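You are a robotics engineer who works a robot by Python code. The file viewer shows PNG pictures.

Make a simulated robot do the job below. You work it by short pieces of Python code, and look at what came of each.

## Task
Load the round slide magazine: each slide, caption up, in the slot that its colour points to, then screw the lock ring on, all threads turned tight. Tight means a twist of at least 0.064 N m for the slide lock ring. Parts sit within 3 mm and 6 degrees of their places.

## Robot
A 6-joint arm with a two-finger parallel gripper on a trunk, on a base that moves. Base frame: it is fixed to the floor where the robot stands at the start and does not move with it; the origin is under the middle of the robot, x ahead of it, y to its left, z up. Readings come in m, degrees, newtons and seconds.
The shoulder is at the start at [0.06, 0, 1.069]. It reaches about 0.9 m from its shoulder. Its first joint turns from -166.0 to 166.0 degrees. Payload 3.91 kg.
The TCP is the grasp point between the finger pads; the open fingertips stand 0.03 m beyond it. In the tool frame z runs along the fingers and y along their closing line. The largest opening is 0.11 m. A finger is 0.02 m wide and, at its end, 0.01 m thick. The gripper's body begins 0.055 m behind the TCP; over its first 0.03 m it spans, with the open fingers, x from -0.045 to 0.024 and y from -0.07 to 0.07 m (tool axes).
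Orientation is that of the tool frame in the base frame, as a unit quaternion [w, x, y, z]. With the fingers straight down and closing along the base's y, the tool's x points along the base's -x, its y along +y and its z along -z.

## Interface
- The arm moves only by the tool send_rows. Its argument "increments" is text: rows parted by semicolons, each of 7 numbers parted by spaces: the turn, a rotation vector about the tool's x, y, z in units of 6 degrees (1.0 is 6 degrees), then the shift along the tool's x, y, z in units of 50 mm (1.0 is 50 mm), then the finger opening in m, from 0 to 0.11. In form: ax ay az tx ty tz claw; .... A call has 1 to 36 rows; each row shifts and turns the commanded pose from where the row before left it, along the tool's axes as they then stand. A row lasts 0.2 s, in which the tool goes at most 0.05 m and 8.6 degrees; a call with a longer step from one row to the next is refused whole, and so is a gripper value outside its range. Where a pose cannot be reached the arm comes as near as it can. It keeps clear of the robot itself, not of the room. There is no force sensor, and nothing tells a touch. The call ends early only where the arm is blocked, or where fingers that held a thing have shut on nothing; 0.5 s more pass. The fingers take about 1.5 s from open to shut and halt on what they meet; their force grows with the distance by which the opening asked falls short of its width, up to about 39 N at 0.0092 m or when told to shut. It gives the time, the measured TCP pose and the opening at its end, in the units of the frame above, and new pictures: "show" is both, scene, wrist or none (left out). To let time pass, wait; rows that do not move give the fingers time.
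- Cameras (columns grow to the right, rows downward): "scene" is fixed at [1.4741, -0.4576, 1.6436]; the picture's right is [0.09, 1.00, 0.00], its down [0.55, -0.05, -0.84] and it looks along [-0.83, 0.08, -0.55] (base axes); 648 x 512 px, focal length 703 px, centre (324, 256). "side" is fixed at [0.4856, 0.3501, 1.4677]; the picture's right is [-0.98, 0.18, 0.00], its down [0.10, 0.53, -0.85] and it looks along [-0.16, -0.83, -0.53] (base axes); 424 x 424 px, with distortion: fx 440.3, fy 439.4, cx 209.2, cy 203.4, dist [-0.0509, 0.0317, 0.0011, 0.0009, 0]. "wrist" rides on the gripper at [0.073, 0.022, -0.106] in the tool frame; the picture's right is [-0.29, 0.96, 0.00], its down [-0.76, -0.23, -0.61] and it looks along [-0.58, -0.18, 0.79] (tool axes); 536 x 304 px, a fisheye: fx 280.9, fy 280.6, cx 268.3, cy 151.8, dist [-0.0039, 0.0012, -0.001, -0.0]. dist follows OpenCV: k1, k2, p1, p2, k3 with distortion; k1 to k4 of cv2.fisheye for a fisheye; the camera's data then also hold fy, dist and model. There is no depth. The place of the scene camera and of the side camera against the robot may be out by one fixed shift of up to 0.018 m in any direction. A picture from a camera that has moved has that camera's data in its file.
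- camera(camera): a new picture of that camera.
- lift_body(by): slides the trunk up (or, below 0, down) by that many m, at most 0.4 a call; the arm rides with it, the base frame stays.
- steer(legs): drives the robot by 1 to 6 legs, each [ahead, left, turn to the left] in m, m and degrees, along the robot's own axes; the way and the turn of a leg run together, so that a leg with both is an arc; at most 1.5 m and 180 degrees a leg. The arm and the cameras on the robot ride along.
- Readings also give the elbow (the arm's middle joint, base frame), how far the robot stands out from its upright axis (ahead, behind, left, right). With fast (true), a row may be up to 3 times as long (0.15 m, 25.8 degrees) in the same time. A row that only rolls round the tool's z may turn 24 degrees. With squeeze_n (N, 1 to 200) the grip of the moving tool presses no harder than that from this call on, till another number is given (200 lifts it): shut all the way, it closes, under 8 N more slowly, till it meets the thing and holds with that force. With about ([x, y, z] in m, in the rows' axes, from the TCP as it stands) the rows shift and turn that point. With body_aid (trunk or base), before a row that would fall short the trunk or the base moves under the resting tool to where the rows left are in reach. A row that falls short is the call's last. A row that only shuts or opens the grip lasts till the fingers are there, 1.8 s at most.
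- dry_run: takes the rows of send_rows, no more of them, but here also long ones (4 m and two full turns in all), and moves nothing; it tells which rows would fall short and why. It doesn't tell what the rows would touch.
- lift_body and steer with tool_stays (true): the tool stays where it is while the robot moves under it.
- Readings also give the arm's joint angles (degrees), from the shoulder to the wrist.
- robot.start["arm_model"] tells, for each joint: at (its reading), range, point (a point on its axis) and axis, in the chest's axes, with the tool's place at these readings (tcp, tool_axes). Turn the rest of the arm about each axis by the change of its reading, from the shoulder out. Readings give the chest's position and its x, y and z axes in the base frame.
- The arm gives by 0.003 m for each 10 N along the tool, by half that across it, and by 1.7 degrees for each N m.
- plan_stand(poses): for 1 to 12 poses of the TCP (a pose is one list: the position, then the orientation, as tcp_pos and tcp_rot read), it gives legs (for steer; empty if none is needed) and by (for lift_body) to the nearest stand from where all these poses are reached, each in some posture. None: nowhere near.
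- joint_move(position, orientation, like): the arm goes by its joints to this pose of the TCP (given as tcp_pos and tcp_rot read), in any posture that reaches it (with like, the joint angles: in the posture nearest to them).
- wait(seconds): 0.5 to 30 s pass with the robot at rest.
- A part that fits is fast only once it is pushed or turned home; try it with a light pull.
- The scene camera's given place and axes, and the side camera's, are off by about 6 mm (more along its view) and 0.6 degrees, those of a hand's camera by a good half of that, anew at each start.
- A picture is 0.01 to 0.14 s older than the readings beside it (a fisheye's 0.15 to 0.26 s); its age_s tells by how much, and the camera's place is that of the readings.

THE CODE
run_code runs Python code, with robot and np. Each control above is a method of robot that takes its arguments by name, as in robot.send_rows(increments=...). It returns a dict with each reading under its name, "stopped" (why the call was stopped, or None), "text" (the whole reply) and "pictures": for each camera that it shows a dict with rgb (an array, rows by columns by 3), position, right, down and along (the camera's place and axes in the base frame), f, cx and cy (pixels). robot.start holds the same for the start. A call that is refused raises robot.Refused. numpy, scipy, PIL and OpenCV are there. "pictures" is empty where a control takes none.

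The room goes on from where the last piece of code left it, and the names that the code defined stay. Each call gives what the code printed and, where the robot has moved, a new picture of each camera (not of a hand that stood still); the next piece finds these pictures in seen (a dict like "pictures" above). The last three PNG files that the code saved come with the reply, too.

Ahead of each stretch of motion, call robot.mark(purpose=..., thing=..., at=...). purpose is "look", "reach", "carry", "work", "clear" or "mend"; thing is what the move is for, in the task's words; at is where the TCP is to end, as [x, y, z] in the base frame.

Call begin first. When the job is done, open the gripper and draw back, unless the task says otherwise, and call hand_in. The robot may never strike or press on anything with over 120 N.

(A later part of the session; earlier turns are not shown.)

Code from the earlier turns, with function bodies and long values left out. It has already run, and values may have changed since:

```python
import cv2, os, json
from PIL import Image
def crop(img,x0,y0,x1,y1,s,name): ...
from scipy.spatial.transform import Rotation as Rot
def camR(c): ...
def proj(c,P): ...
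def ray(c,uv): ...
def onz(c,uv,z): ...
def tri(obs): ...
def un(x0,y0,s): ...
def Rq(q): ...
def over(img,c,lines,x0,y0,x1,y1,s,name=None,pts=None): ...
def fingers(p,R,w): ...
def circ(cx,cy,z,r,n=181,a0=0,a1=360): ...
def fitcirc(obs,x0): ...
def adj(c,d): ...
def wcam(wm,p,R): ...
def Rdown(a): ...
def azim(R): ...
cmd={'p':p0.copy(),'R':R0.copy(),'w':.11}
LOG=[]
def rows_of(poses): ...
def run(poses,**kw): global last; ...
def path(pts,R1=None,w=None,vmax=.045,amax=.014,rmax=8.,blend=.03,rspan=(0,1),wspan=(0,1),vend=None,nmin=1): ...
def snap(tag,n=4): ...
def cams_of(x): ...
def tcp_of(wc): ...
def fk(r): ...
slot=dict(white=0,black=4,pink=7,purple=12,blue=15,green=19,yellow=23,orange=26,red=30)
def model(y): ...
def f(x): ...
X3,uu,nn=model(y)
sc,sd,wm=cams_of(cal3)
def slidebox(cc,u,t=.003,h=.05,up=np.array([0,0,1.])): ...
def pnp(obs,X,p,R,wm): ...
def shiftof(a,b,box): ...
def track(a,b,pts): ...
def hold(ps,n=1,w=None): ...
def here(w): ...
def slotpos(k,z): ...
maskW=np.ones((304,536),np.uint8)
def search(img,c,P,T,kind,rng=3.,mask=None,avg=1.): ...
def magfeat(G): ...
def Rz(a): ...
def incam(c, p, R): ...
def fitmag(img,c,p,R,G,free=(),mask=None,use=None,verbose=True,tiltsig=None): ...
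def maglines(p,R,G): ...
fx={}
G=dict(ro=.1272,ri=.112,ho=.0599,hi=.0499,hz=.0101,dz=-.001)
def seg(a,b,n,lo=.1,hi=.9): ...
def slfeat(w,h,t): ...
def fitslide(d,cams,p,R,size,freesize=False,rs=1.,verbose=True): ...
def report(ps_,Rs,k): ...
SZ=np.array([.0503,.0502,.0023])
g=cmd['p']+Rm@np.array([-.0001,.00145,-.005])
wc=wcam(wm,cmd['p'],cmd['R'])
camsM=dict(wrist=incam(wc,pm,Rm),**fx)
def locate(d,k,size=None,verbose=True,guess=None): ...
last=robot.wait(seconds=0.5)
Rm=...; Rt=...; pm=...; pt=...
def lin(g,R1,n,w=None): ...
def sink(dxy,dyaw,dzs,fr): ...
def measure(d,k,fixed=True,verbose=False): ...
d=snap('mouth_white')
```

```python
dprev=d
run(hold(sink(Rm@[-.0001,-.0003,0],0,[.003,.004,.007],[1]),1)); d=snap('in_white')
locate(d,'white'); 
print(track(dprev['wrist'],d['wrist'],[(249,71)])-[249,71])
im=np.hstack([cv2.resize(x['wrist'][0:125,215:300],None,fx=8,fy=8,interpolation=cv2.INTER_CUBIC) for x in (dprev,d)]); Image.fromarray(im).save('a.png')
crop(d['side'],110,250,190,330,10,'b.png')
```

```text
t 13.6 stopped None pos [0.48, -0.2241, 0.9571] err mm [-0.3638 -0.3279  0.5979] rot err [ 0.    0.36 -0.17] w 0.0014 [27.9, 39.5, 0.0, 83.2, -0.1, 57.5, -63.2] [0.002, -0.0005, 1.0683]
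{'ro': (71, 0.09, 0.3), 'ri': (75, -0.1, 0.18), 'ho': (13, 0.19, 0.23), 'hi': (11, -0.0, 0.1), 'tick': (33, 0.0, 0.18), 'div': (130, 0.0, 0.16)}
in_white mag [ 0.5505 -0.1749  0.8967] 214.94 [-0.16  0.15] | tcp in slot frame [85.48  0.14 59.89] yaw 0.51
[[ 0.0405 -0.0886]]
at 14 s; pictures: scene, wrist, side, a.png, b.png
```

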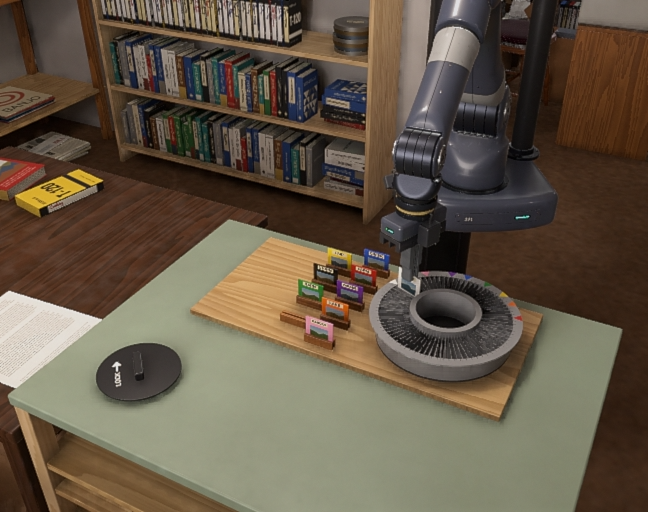

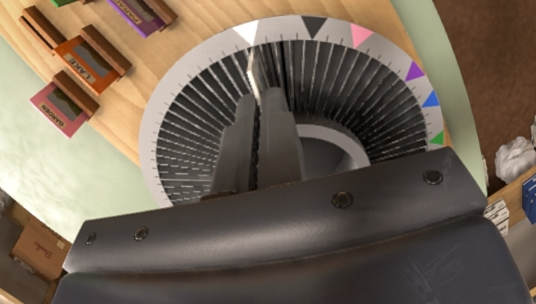

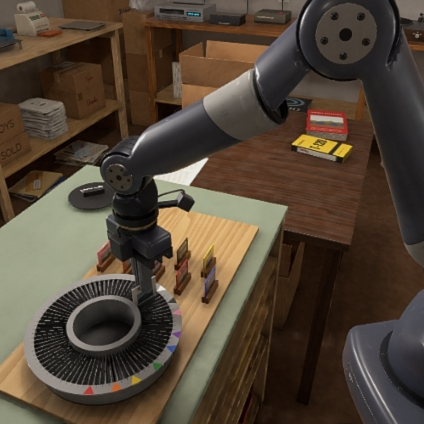

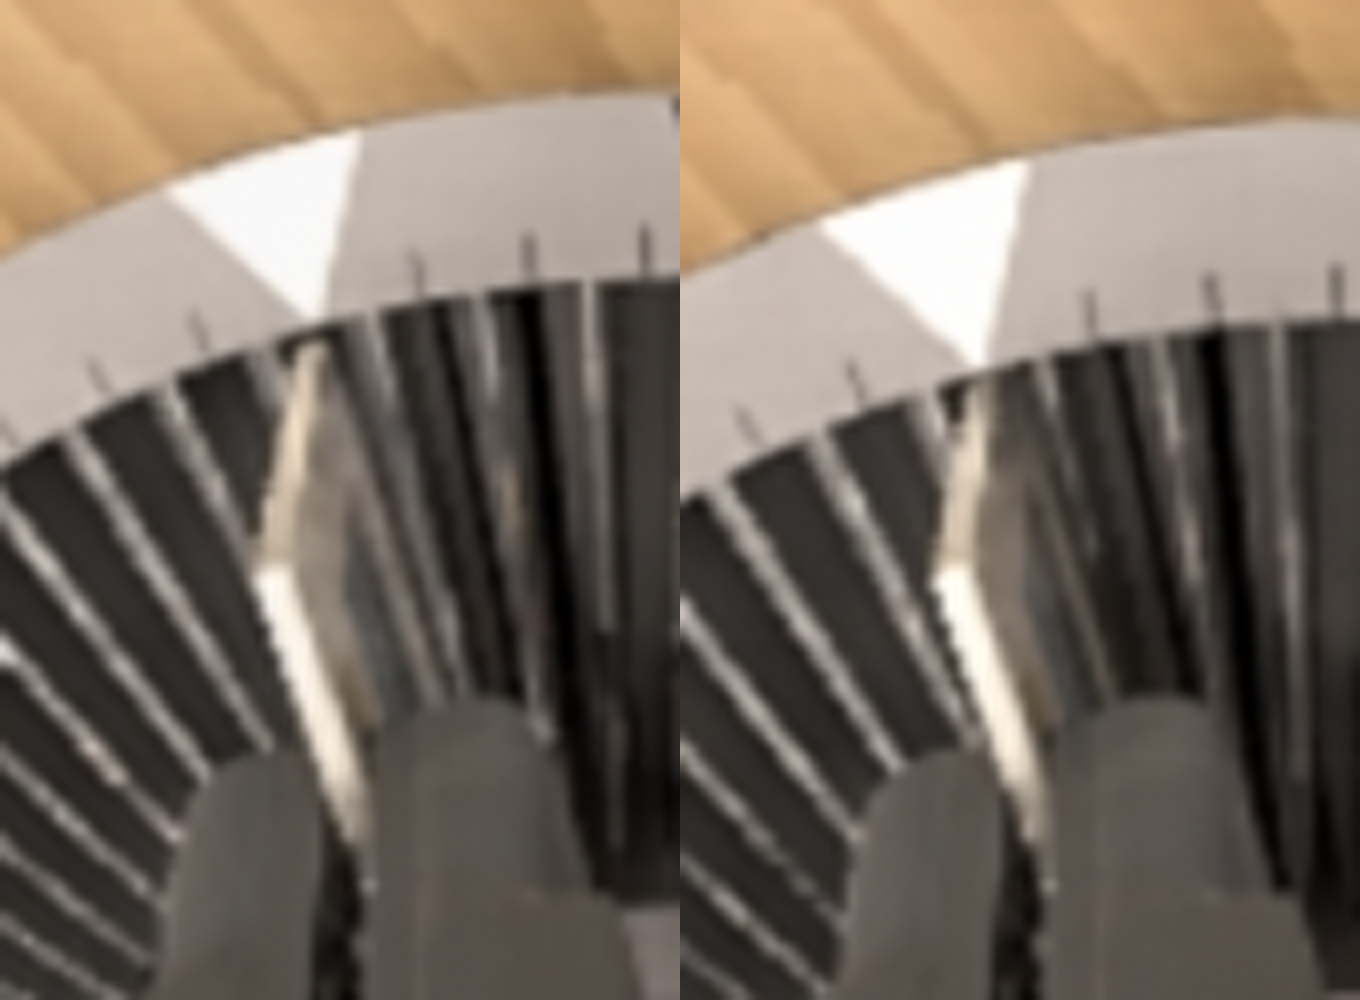

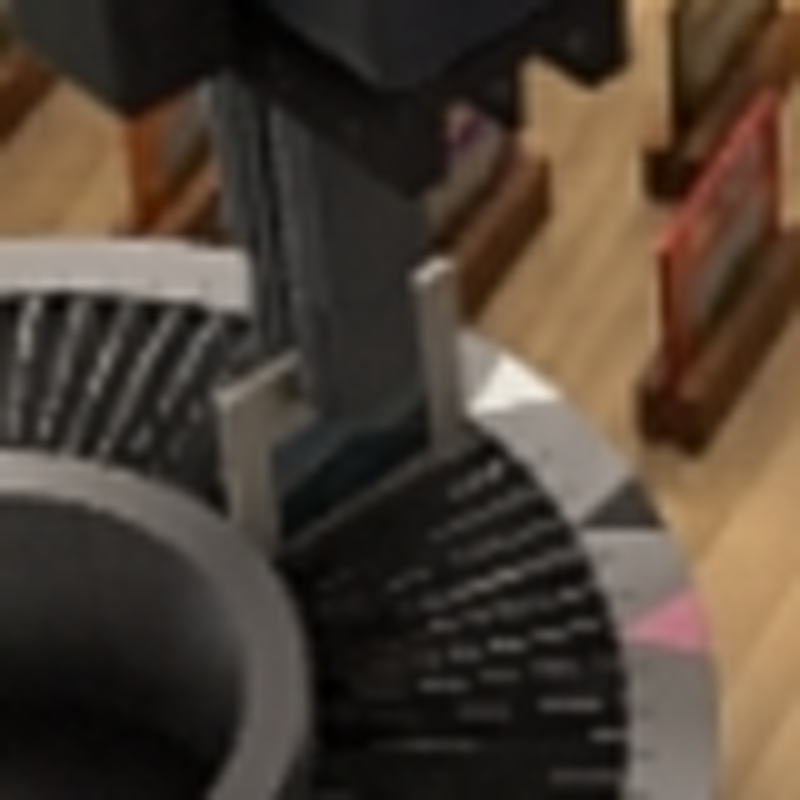

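```python
dprev=d
run(hold(sink(Rm@[.0003,-.0001,0],0,[.007,.010,.007,.0035],[.5]),1)); d1=snap('down_white')
pm,Rm,pt,Rt,cw=locate(d1,'white'); 
sh=track(dprev['wrist'],d1['wrist'],[(249,71)])-[249,71]; print(sh)
if pt[2]<.035:
    robot.mark(purpose='clear',thing='white slide',at=cmd['p'].tolist())
    run(here(.012)); d=snap('rel_white')
im=np.hstack([cv2.resize(x['wrist'][0:125,215:300],None,fx=8,fy=8,interpolation=cv2.INTER_CUBIC) for x in (d1,d)]); Image.fromarray(im).save('a.png')
im=np.hstack([cv2.resize(x['side'][260:330,110:180],None,fx=10,fy=10,interpolation=cv2.INTER_CUBIC) for x in (d1,d)]); Image.fromarray(im).save('b.png')
im=np.hstack([cv2.resize(x['scene'][250:320,375:445],None,fx=10,fy=10,interpolation=cv2.INTER_CUBIC) for x in (d1,d)]); Image.fromarray(im).save('c.png')
```

```text
t 14.7 stopped None pos [0.4798, -0.224, 0.9295] err mm [-0.2607 -0.1378  0.4979] rot err [ 0.    0.36 -0.17] w 0.0014 [28.0, 42.1, 0.0, 84.2, -0.1, 53.7, -63.3] [0.002, -0.0005, 1.0683]
{'ro': (63, 0.01, 0.34), 'ri': (64, -0.09, 0.27), 'ho': (9, 0.3, 0.1), 'hi': (5, -0.11, 0.16), 'tick': (29, -0.0, 0.22), 'div': (103, -0.0, 0.18)}
down_white mag [ 0.55   -0.1748  0.8939] 214.94 [-0.18  0.13] | tcp in slot frame [85.36  0.32 35.23] yaw 0.51
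[[-0.7251  0.0085]]
at 15 s; pictures: scene, wrist, side, a.png, b.png, c.png
```

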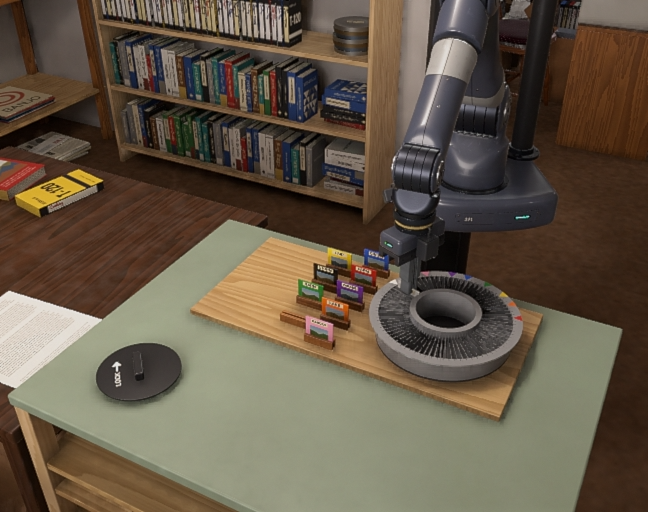

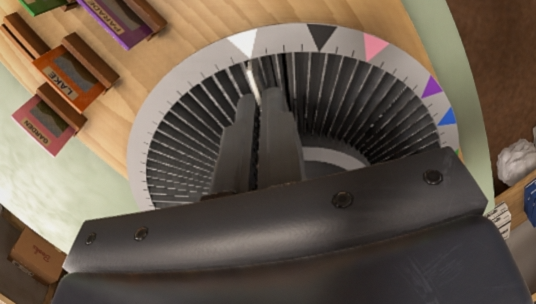

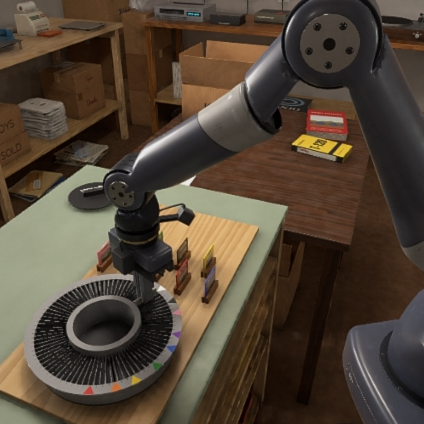

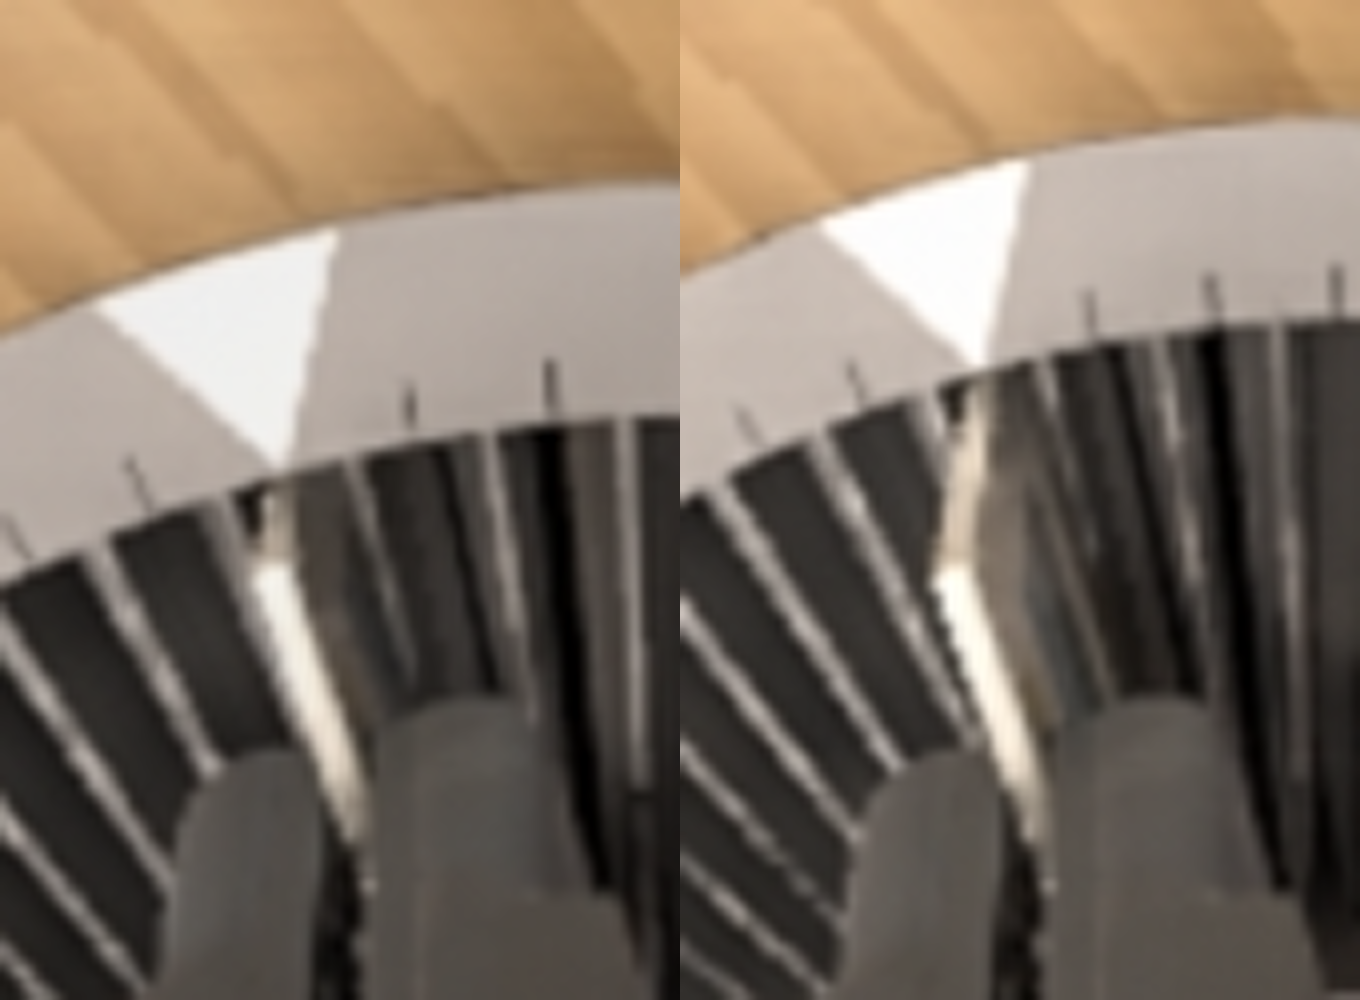

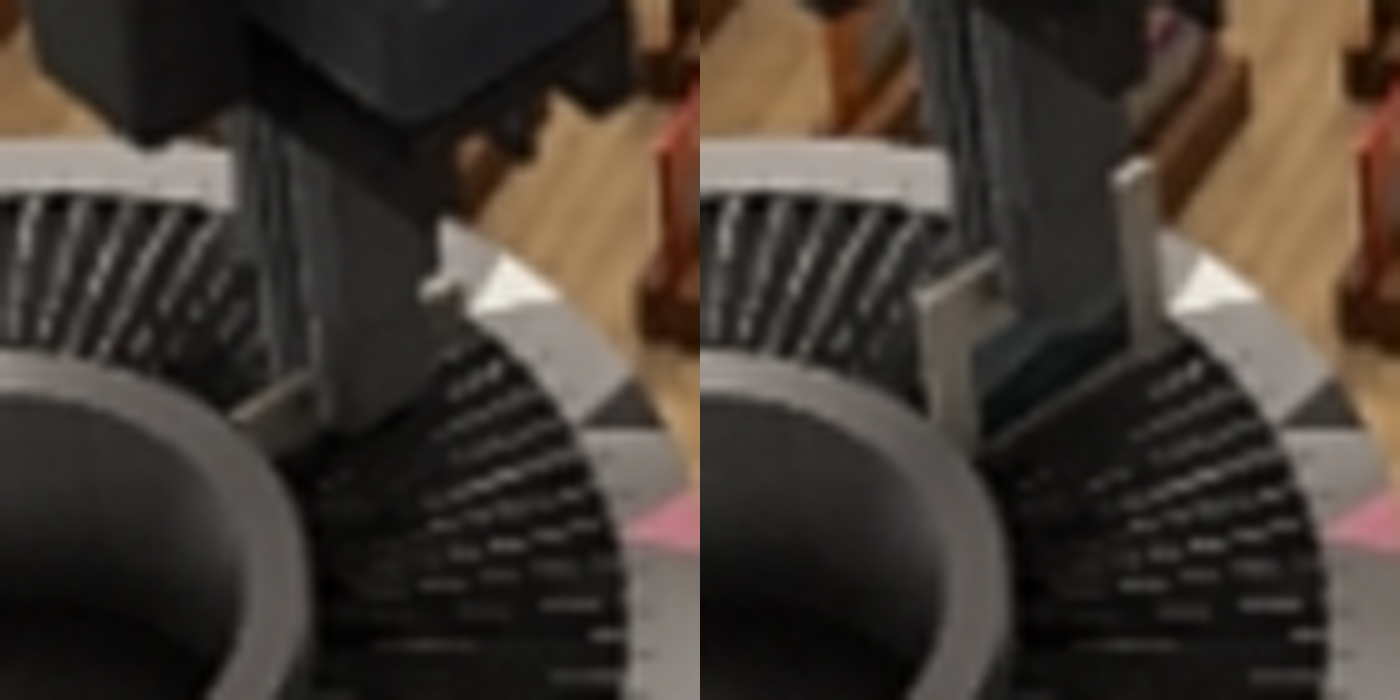

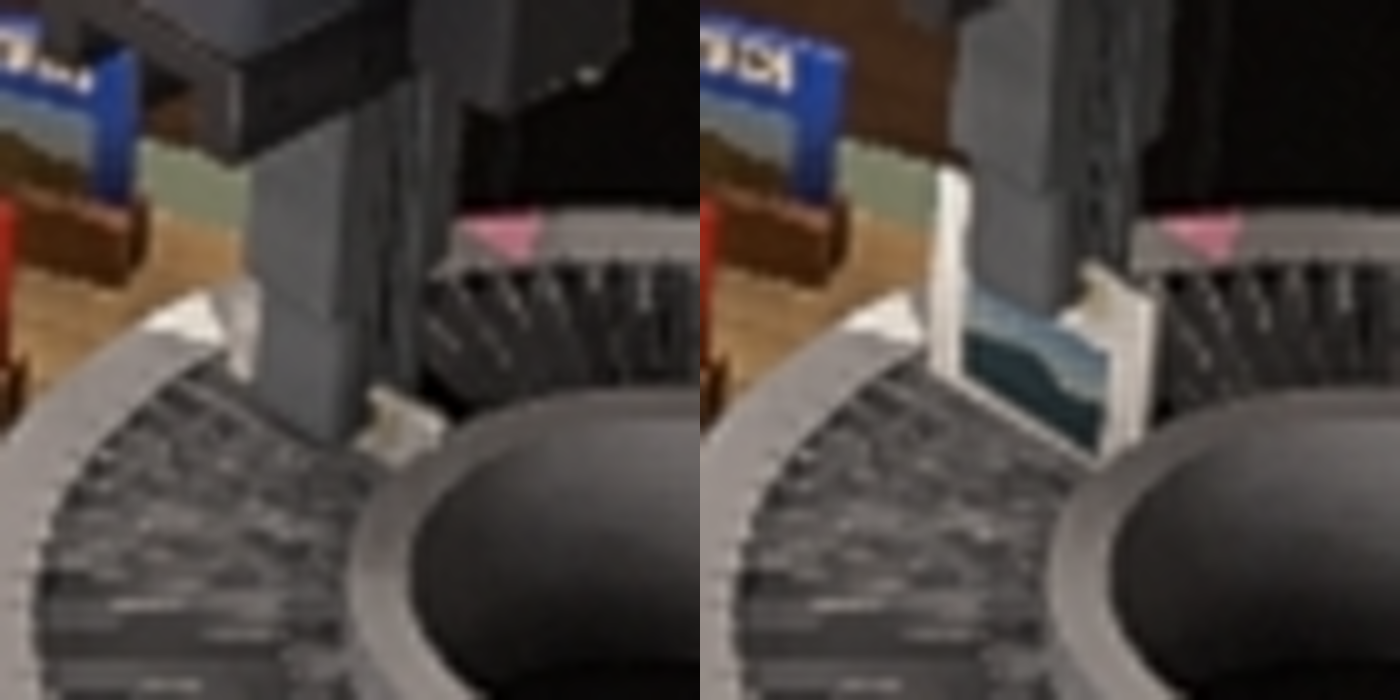

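```python
robot.mark(purpose='clear',thing='white slide',at=cmd['p'].tolist())
run(here(.012)); d=snap('rel_white')
pm,Rm,pt,Rt,cw=locate(d,'white'); print((fk(last)[0]-cmd['p'])*1e3)
def pair(ds,cam,x0,y0,x1,y1,s,name):
    Image.fromarray(np.hstack([cv2.resize(x[cam][y0:y1,x0:x1],None,fx=s,fy=s,interpolation=cv2.INTER_CUBIC) for x in ds])).save(name)
pair((d1,d),'wrist',215,20,300,145,8,'a.png'); pair((d1,d),'side',110,260,180,330,10,'b.png'); pair((d1,d),'scene',375,250,445,320,10,'c.png')
```

```text
t 15.3 stopped None pos [0.4795, -0.2241, 0.929] err mm [-0.5607 -0.2378 -0.0021] rot err [ 0.    0.36 -0.17] w 0.0126 [28.0, 42.2, 0.0, 84.3, -0.1, 53.7, -63.3] [0.002, -0.0005, 1.0683]
{'ro': (63, 0.09, 0.34), 'ri': (63, -0.1, 0.19), 'ho': (7, 0.3, 0.14), 'hi': (3, 0.0, 0.05), 'tick': (27, 0.01, 0.17), 'div': (94, -0.0, 0.16)}
rel_white mag [ 0.5505 -0.1747  0.8964] 214.94 [-0.14  0.12] | tcp in slot frame [85.83  0.03 32.65] yaw 0.51
[ 0.1937  1.0355 -0.1291]
at 15 s; pictures: scene, wrist, side, a.png, b.png, c.png
```

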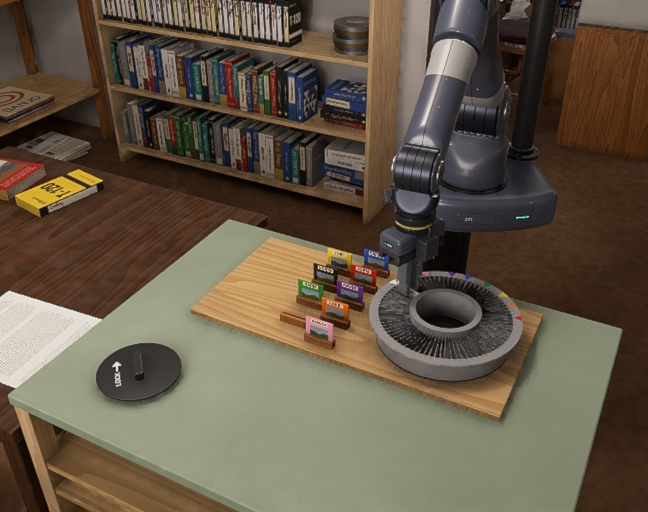

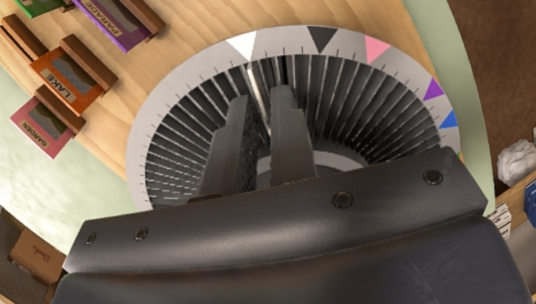

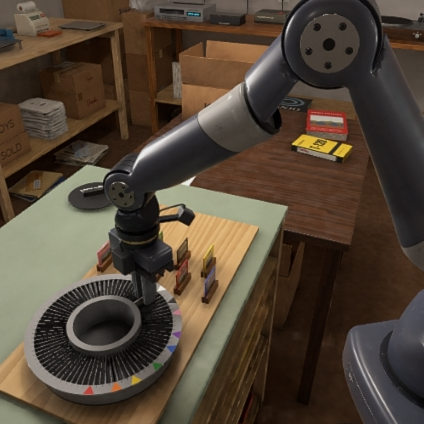

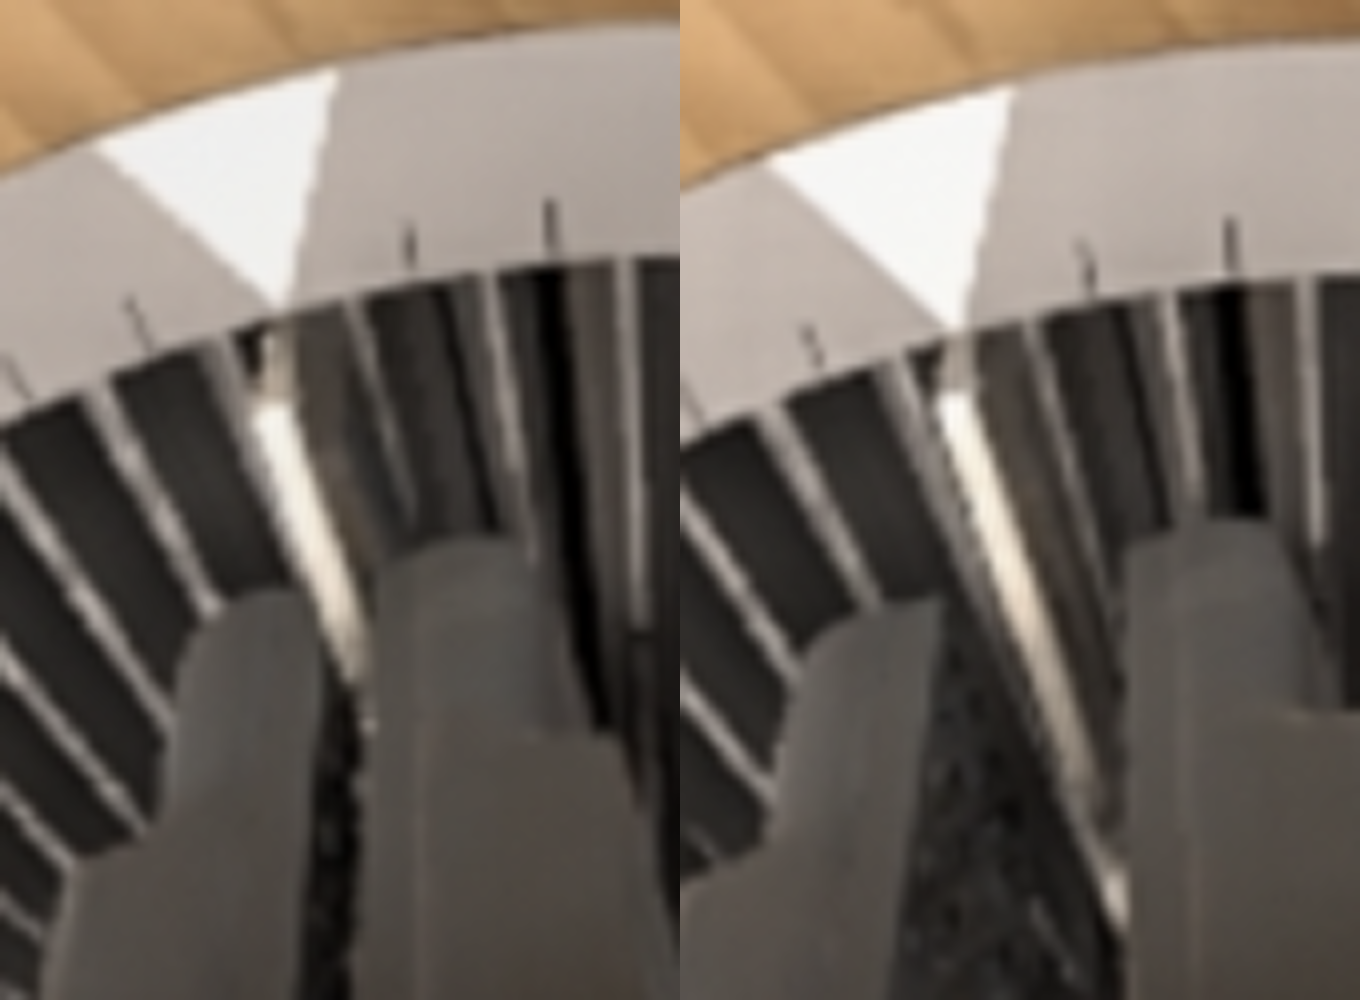

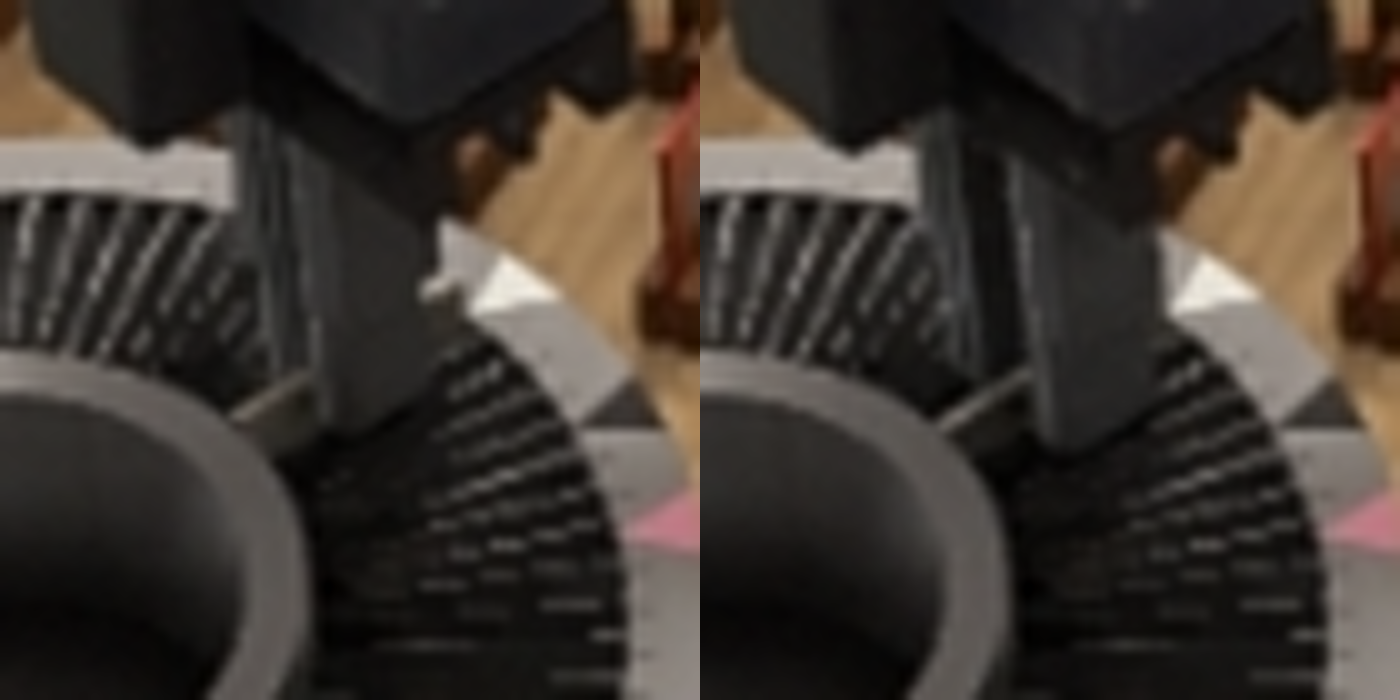

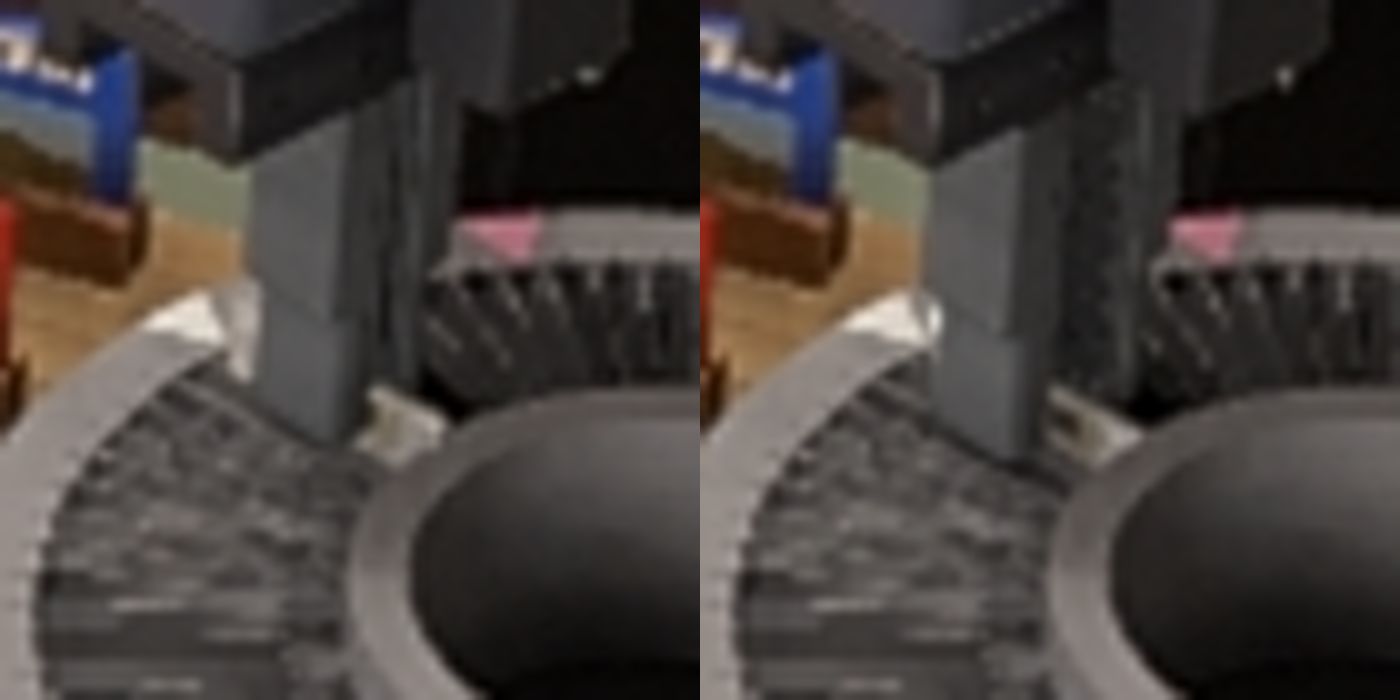

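```python
GO=np.array([.0007,-.0001])
def reach(k,az,zg=0.9232):
    g=np.r_[X3[k][:2]+GO,zg]; s=cmd['p']
    robot.mark(purpose='reach',thing=k+' slide',at=g.round(4).tolist())
    ps=path([[s[0],s[1],.975],[g[0],g[1],.975],g+[0,0,.002]],Rdown(az),.018,blend=[(.028,.04),(.05,.028)],rspan=(.22,.8),vmax=.04,amax=.012,wspan=(.3,.31))
    ps=hold(ps+[(g,Rdown(az),.018)],2)
    run(ps); d=snap('at_'+k,3)
    wc=wcam(wm,cmd['p'],cmd['R'])
    ps_,Rs,sz=fitslide(d,dict(wrist=wm),np.array([0,-.0003,.0225]),Rz(.5),SZ,False,verbose=True)
    print('slide in tool',ps_*1e3,np.degrees(Rot.from_matrix(Rs).as_rotvec()))
    box=lambda p,R,col:[(l@R.T+p,col) for l in slidebox(np.zeros(3),np.array([1.,0,0]),t=.0023,up=np.array([0,0,-1.]))]
    a=over(d['wrist'],wm,box(np.array([0,-.0003,.0225]),Rz(.5),(0,255,255)),215,20,300,165,7)
    b=over(d['wrist'],wm,[],215,20,300,165,7)
    Image.fromarray(np.hstack([a,b])).save('a.png')
    return d
d=reach('black',237.4)
crop(d['side'],110,260,200,350,10,'b.png')
```

```text
t 18.0 stopped None pos [0.3958, -0.3615, 0.9241] err mm [-0.702   0.5305  0.9   ] rot err [ 0.16 -0.05 -0.01] w 0.0184 [47.3, 44.9, 0.0, 80.3, 0.2, 54.8, -104.8] [0.0018, -0.0009, 1.0683]
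{'wrtl': (10, -0.06), 'wrtr': (10, 0.13), 'wrnl': (4, 0.21), 'wrnr': (2, -0.1), 'wrbr': (9, 0.01), 'wrtn': (4, 0.26), 'wrbn': (4, -0.1)}
slide in tool [ 0.2861  0.5356 23.4109] [ 1.5698 -1.1928 -0.3848]
at 18 s; pictures: scene, wrist, side, a.png, b.png
```

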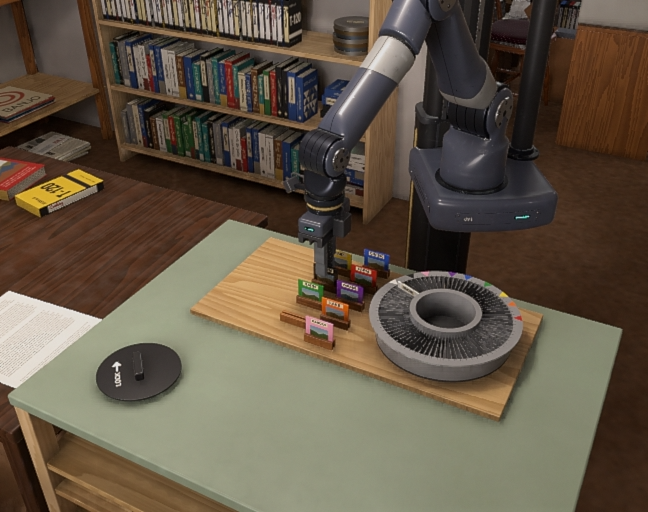

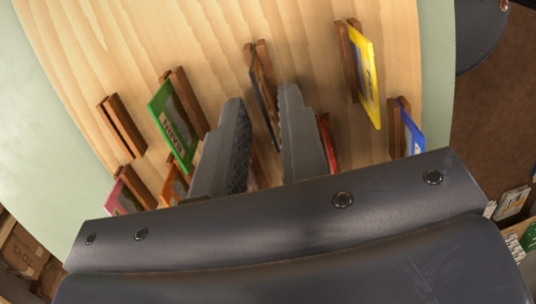

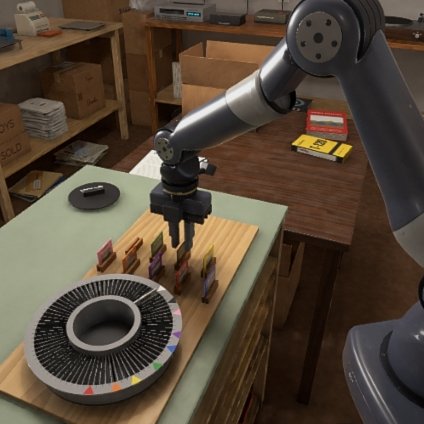

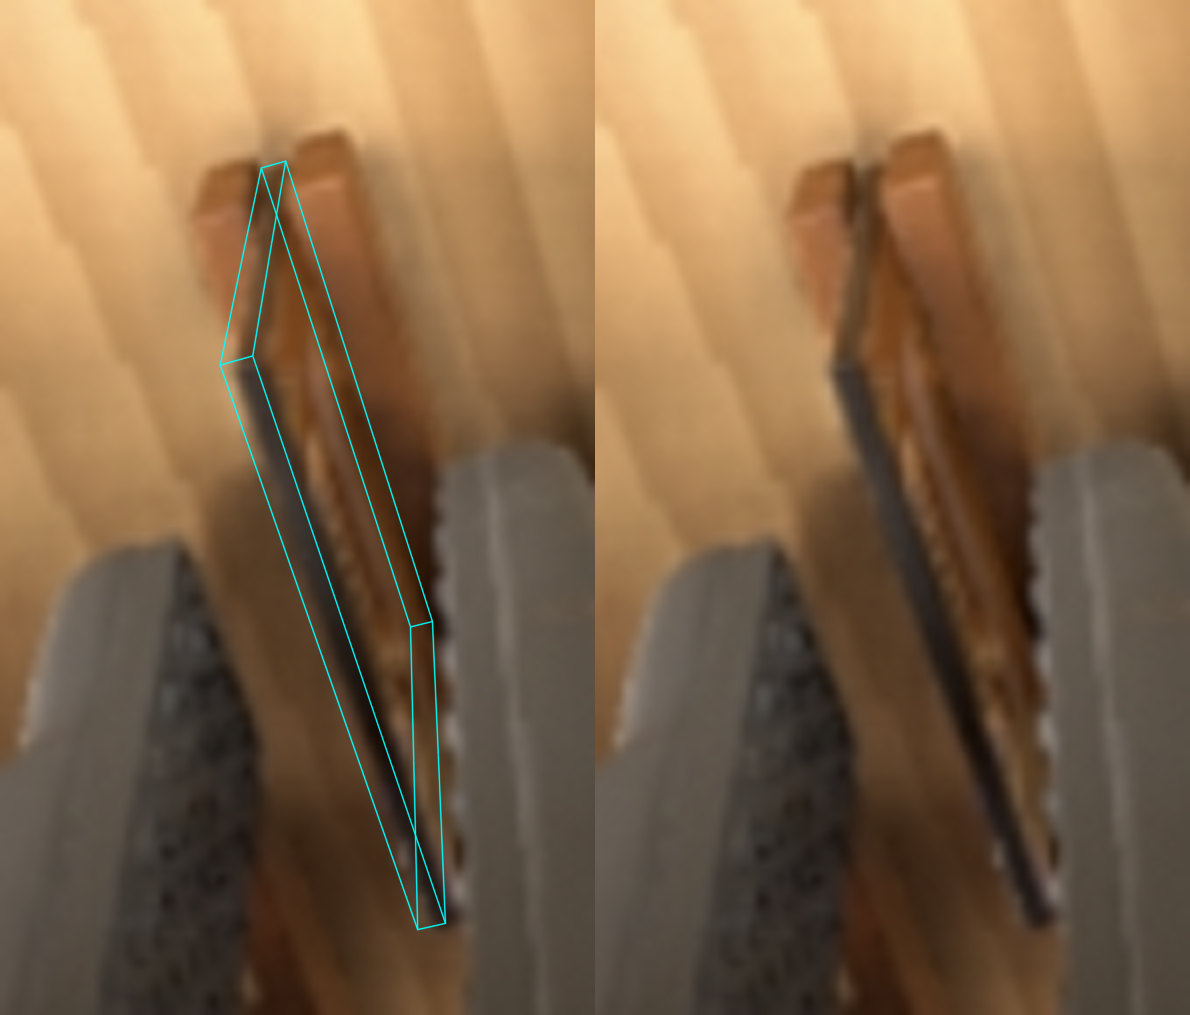

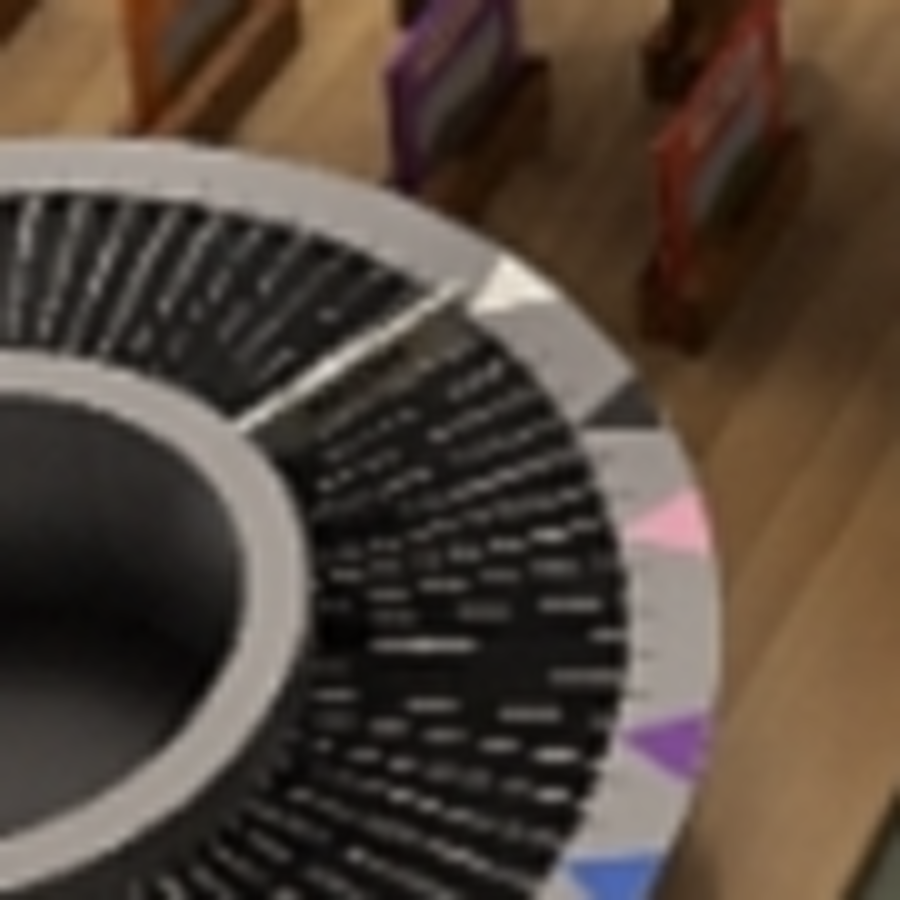

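```python
MP=np.array([.5507,-.1748,.8964]); MA=214.94
def slotcmd(k,z,x=.0858,y=0.00005,yaw=.52):
    a=MA-4.5*slot[k]; return MP+Rz(a)@np.array([x,y,z]),Rdown(a+yaw)
NOM=(np.array([0.00015,-.0003,.0225]),Rz(.5))
def nombox(dx=0): return [(l@NOM[1].T+NOM[0]+[dx,0,0],(0,255,255)) for l in slidebox(np.zeros(3),np.array([1.,0,0]),t=.0023,up=np.array([0,0,-1.]))]
def inhand(d):
    # pixel offsets of the slide's edges from the nominal grip, in mm
    F=slfeat(*SZ)['wrist']; cc=incam(wm,*NOM); out={}
    for k,(P,T) in F.items():
        e=k in('tn','bn'); q,n,m,ok=search(d['wrist'],cc,P,T,'cedge',3.5 if e else 1.5,avg=.5 if e else 1)
        dv=np.array([.001,0,0]) if e else np.array([0,.001,0])
        gain=((proj(cc,P+dv)-proj(cc,P))*n).sum(1); v=((q-proj(cc,P))*n).sum(1)/gain
        out[k]=round(float(np.median(v[ok])),2) if ok.any() else None
    return out
def carry(k,dx=0.):
    run(here(0.0),squeeze_n=20); dg=snap('grip_'+k,3); print('grip',inhand(dg))
    assert last['width']>.0006
    g,R=slotcmd(k,.0855,x=.0858-dx); s=cmd['p']
    robot.mark(purpose='carry',thing=k+' slide',at=slotcmd(k,.032)[0].round(4).tolist())
    ps=path([[s[0],s[1],1.008],[g[0],g[1],1.008],g+[0,0,.005]],R,0.,blend=[(.032,.04),(.05,.02)],rspan=(.33,.92),vmax=.035,amax=.011)
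    ps=hold(ps+[(g+[0,0,.002],R,0.),(g,R,0.)],3)
    print(len(ps)); run(ps); d=snap('over_'+k)
    L=locate(d,k); print('over',inhand(d))
    Image.fromarray(np.hstack([over(dg['wrist'],wm,nombox(),220,10,290,125,7),over(d['wrist'],wm,nombox(),220,10,290,125,7),over(d['wrist'],wm,[],220,10,290,125,7)])).save('a.png')
    over(d['wrist'],wcam(wm,d['cp'],d['cR']),maglines(L[0],L[1],G),130,0,450,210,4,'b.png')
    return d,L
for dd in LOG:
    if dd['tag'] in('grip_white','over_white3','mouth_white'): print(dd['tag'],inhand(dd))
d,L=carry('black')
```

```text
grip_white {'tl': -0.17, 'tr': -0.12, 'nl': -0.26, 'nr': -0.21, 'br': -0.94, 'tn': 0.0, 'bn': -0.97}
over_white3 {'tl': -0.02, 'tr': -0.1, 'nl': 0.0, 'nr': 0.06, 'br': 0.13, 'tn': 0.03, 'bn': 0.2}
mouth_white {'tl': 0.0, 'tr': -0.07, 'nl': 0.12, 'nr': -0.03, 'br': 0.19, 'tn': -0.05, 'bn': 1.47}
t 19.5 stopped None pos [0.396, -0.3611, 0.924] err mm [-0.502   0.9305  0.8   ] rot err [ 0.2   0.11 -0.01] w 0.0015 [47.2, 45.0, 0.0, 80.2, 0.2, 55.0, -104.8] [0.0018, -0.0009, 1.0683]
grip {'tl': 0.29, 'tr': 0.34, 'nl': 0.61, 'nr': 0.4, 'br': -0.46, 'tn': 0.55, 'bn': -0.1}
17
t 23.0 stopped None pos [0.4672, -0.199, 0.9826] err mm [-1.4374  0.8474  0.7   ] rot err [ 0.15 -0.21  0.03] w 0.0015 [26.2, 34.2, 0.0, 86.8, 0.3, 58.9, -43.9] [0.0011, 0.0002, 1.0689]
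{'ro': (80, 0.01, 0.31), 'ri': (86, -0.0, 0.25), 'ho': (19, 0.12, 0.17), 'hi': (13, -0.09, 0.24), 'tick': (36, -0.05, 0.16), 'div': (154, 0.0, 0.19)}
over_black mag [ 0.5506 -0.1755  0.8955] 214.76 [0.22 0.28] | tcp in slot frame [85.98 -0.04 85.99] yaw 0.7
over {'tl': -0.1, 'tr': 0.48, 'nl': 0.19, 'nr': 0.63, 'br': 0.39, 'tn': -0.48, 'bn': -0.07}
at 23 s; pictures: scene, wrist, side, a.png, b.png
```

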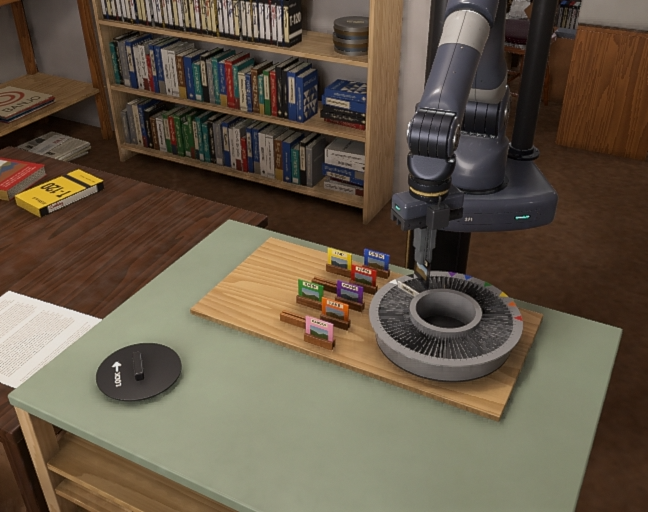

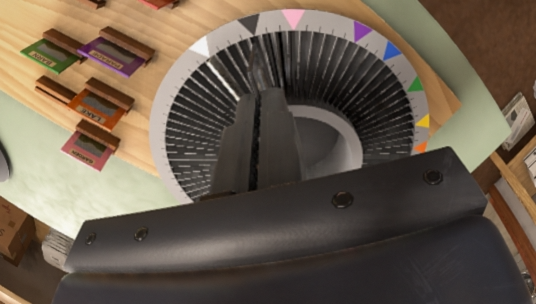

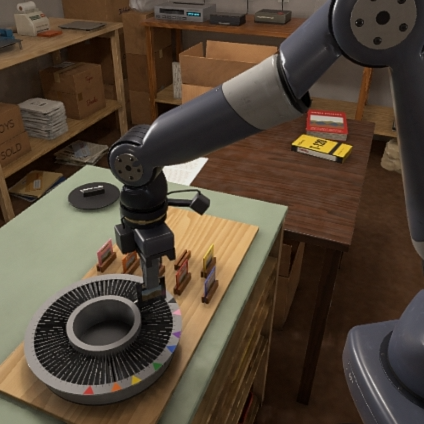

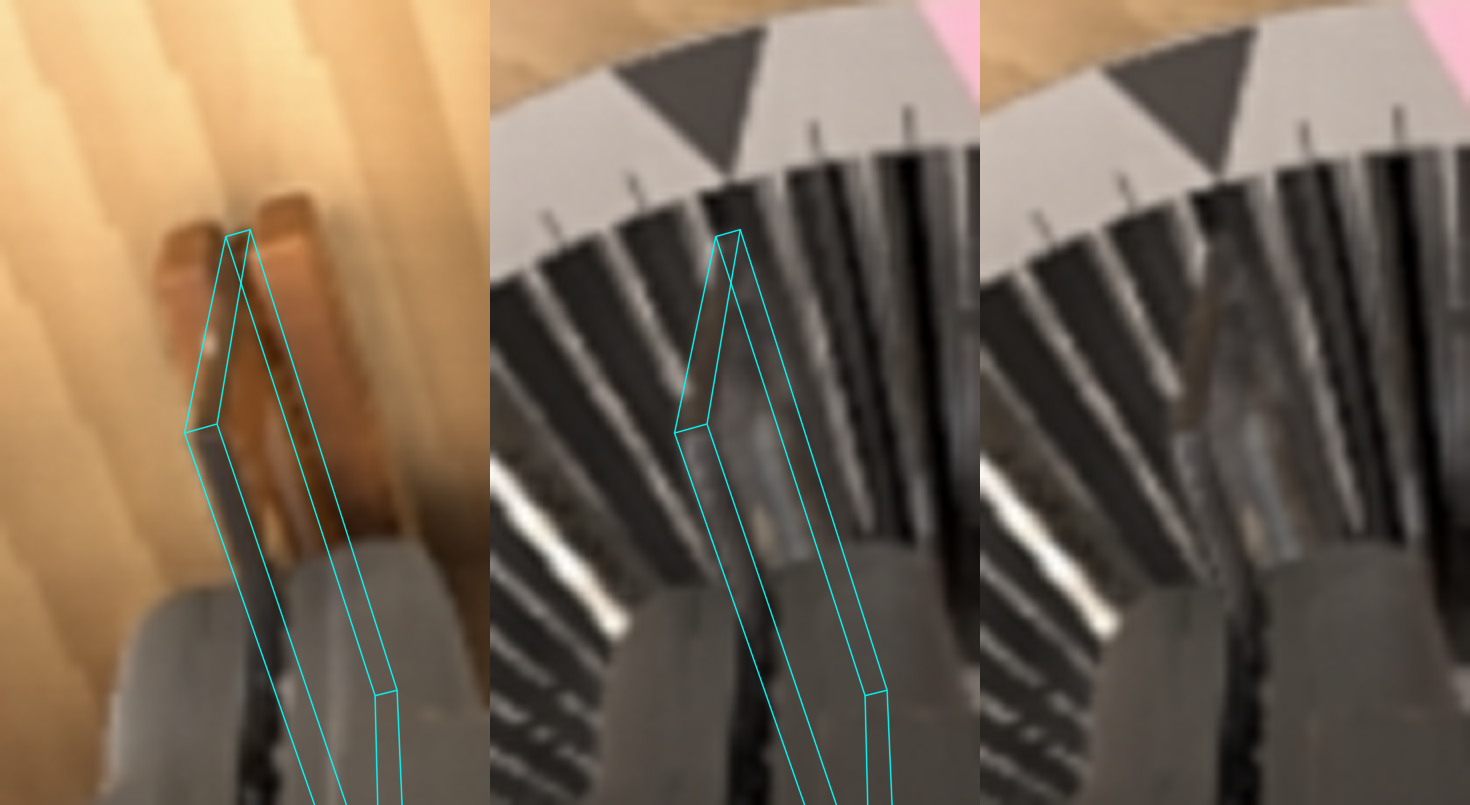

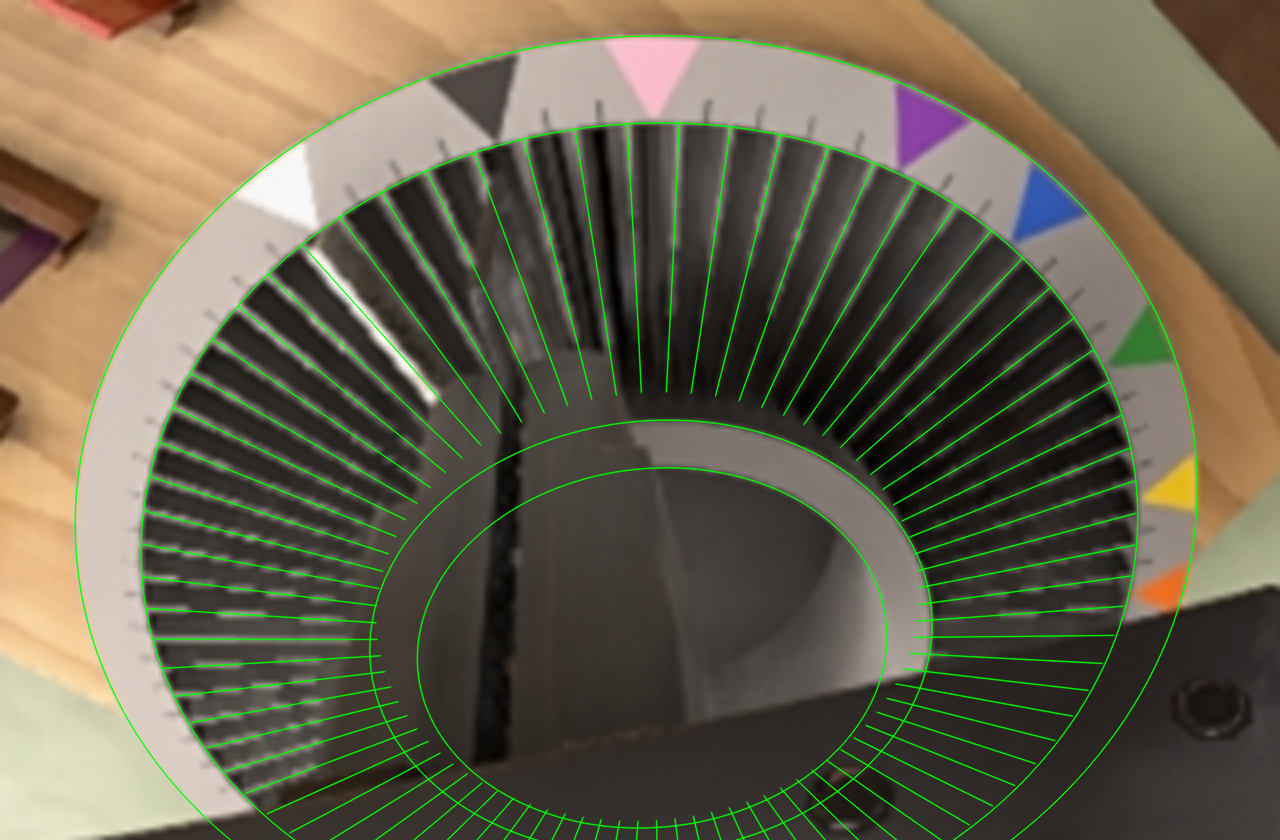

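```python
def bottom(L,k,dx=0.,dy=0.,depth=.05):
    Q=Rz(4.5*slot[k]); pt,Rt=L[2],L[3]
    b=Q@(pt+Rt@(NOM[0]+[dx,dy,depth])); yaw=(azim(Q@Rt@NOM[1])+180)%360-180
    return b,yaw
def enter(k,L,dx=0.,dy=.0001):
    b,yaw=bottom(L,k,dx,dy); print('bottom',b*1e3,round(yaw,2))
    corr=Rz(MA-4.5*slot[k])@np.array([.08605-b[0],-b[1],0]); D=b[2]+.007
    run(hold(sink(corr,-yaw,[.003,(D-.003)*.35,(D-.003)*.4,(D-.003)*.25],[1]),2)); d=snap('in_'+k,3)
    L2=locate(d,k,verbose=False); b,yaw=bottom(L2,k,dx,dy); ih=inhand(d); print('bottom',b*1e3,round(yaw,2),ih)
    return d,L2,b,ih
def seat(k,L2,dx=0.,dy=.0001):
    b,yaw=bottom(L2,k,dx,dy,.03)
    corr=Rz(MA-4.5*slot[k])@np.array([.086-b[0],-b[1],0])*.7; D=L2[2][2]-.0318
    run(hold(sink(corr,0,D*np.array([.24,.36,.28,.12]),[.6]),1))
    print('fk err',(fk(last)[0]-cmd['p'])*1e3)
    assert fk(last)[0][2]-cmd['p'][2]<.003
    robot.mark(purpose='clear',thing=k+' slide',at=cmd['p'].round(4).tolist())
    run(here(.012)); d=snap('rel_'+k,3); locate(d,k,verbose=False)
    return d
d1,L2,b,ih=enter('black',L,-.0002)
pair((d,d1),'wrist',215,10,300,135,8,'a.png'); pair((d,d1),'side',120,260,190,330,10,'b.png')
```

```text
bottom [85.5595 -0.1017 13.4882] 0.2
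t 24.3 stopped None pos [0.4686, -0.2006, 0.962] err mm [ 0.4022 -0.5125  0.5882] rot err [ 0.26 -0.19  0.24] w 0.0015 [26.3, 36.2, 0.0, 87.8, 0.3, 55.9, -44.0] [0.0011, 0.0002, 1.0689]
in_black mag [ 0.5509 -0.1753  0.8957] 214.54 [0.16 0.32] | tcp in slot frame [86.64  0.48 65.34] yaw 0.72
bottom [86.2847  0.3521 -7.1605] 0.22 {'tl': -0.4, 'tr': -0.39, 'nl': 0.06, 'nr': 0.76, 'br': 0.82, 'tn': -0.5, 'bn': -1.53}
at 24 s; pictures: scene, wrist, side, a.png, b.png
```

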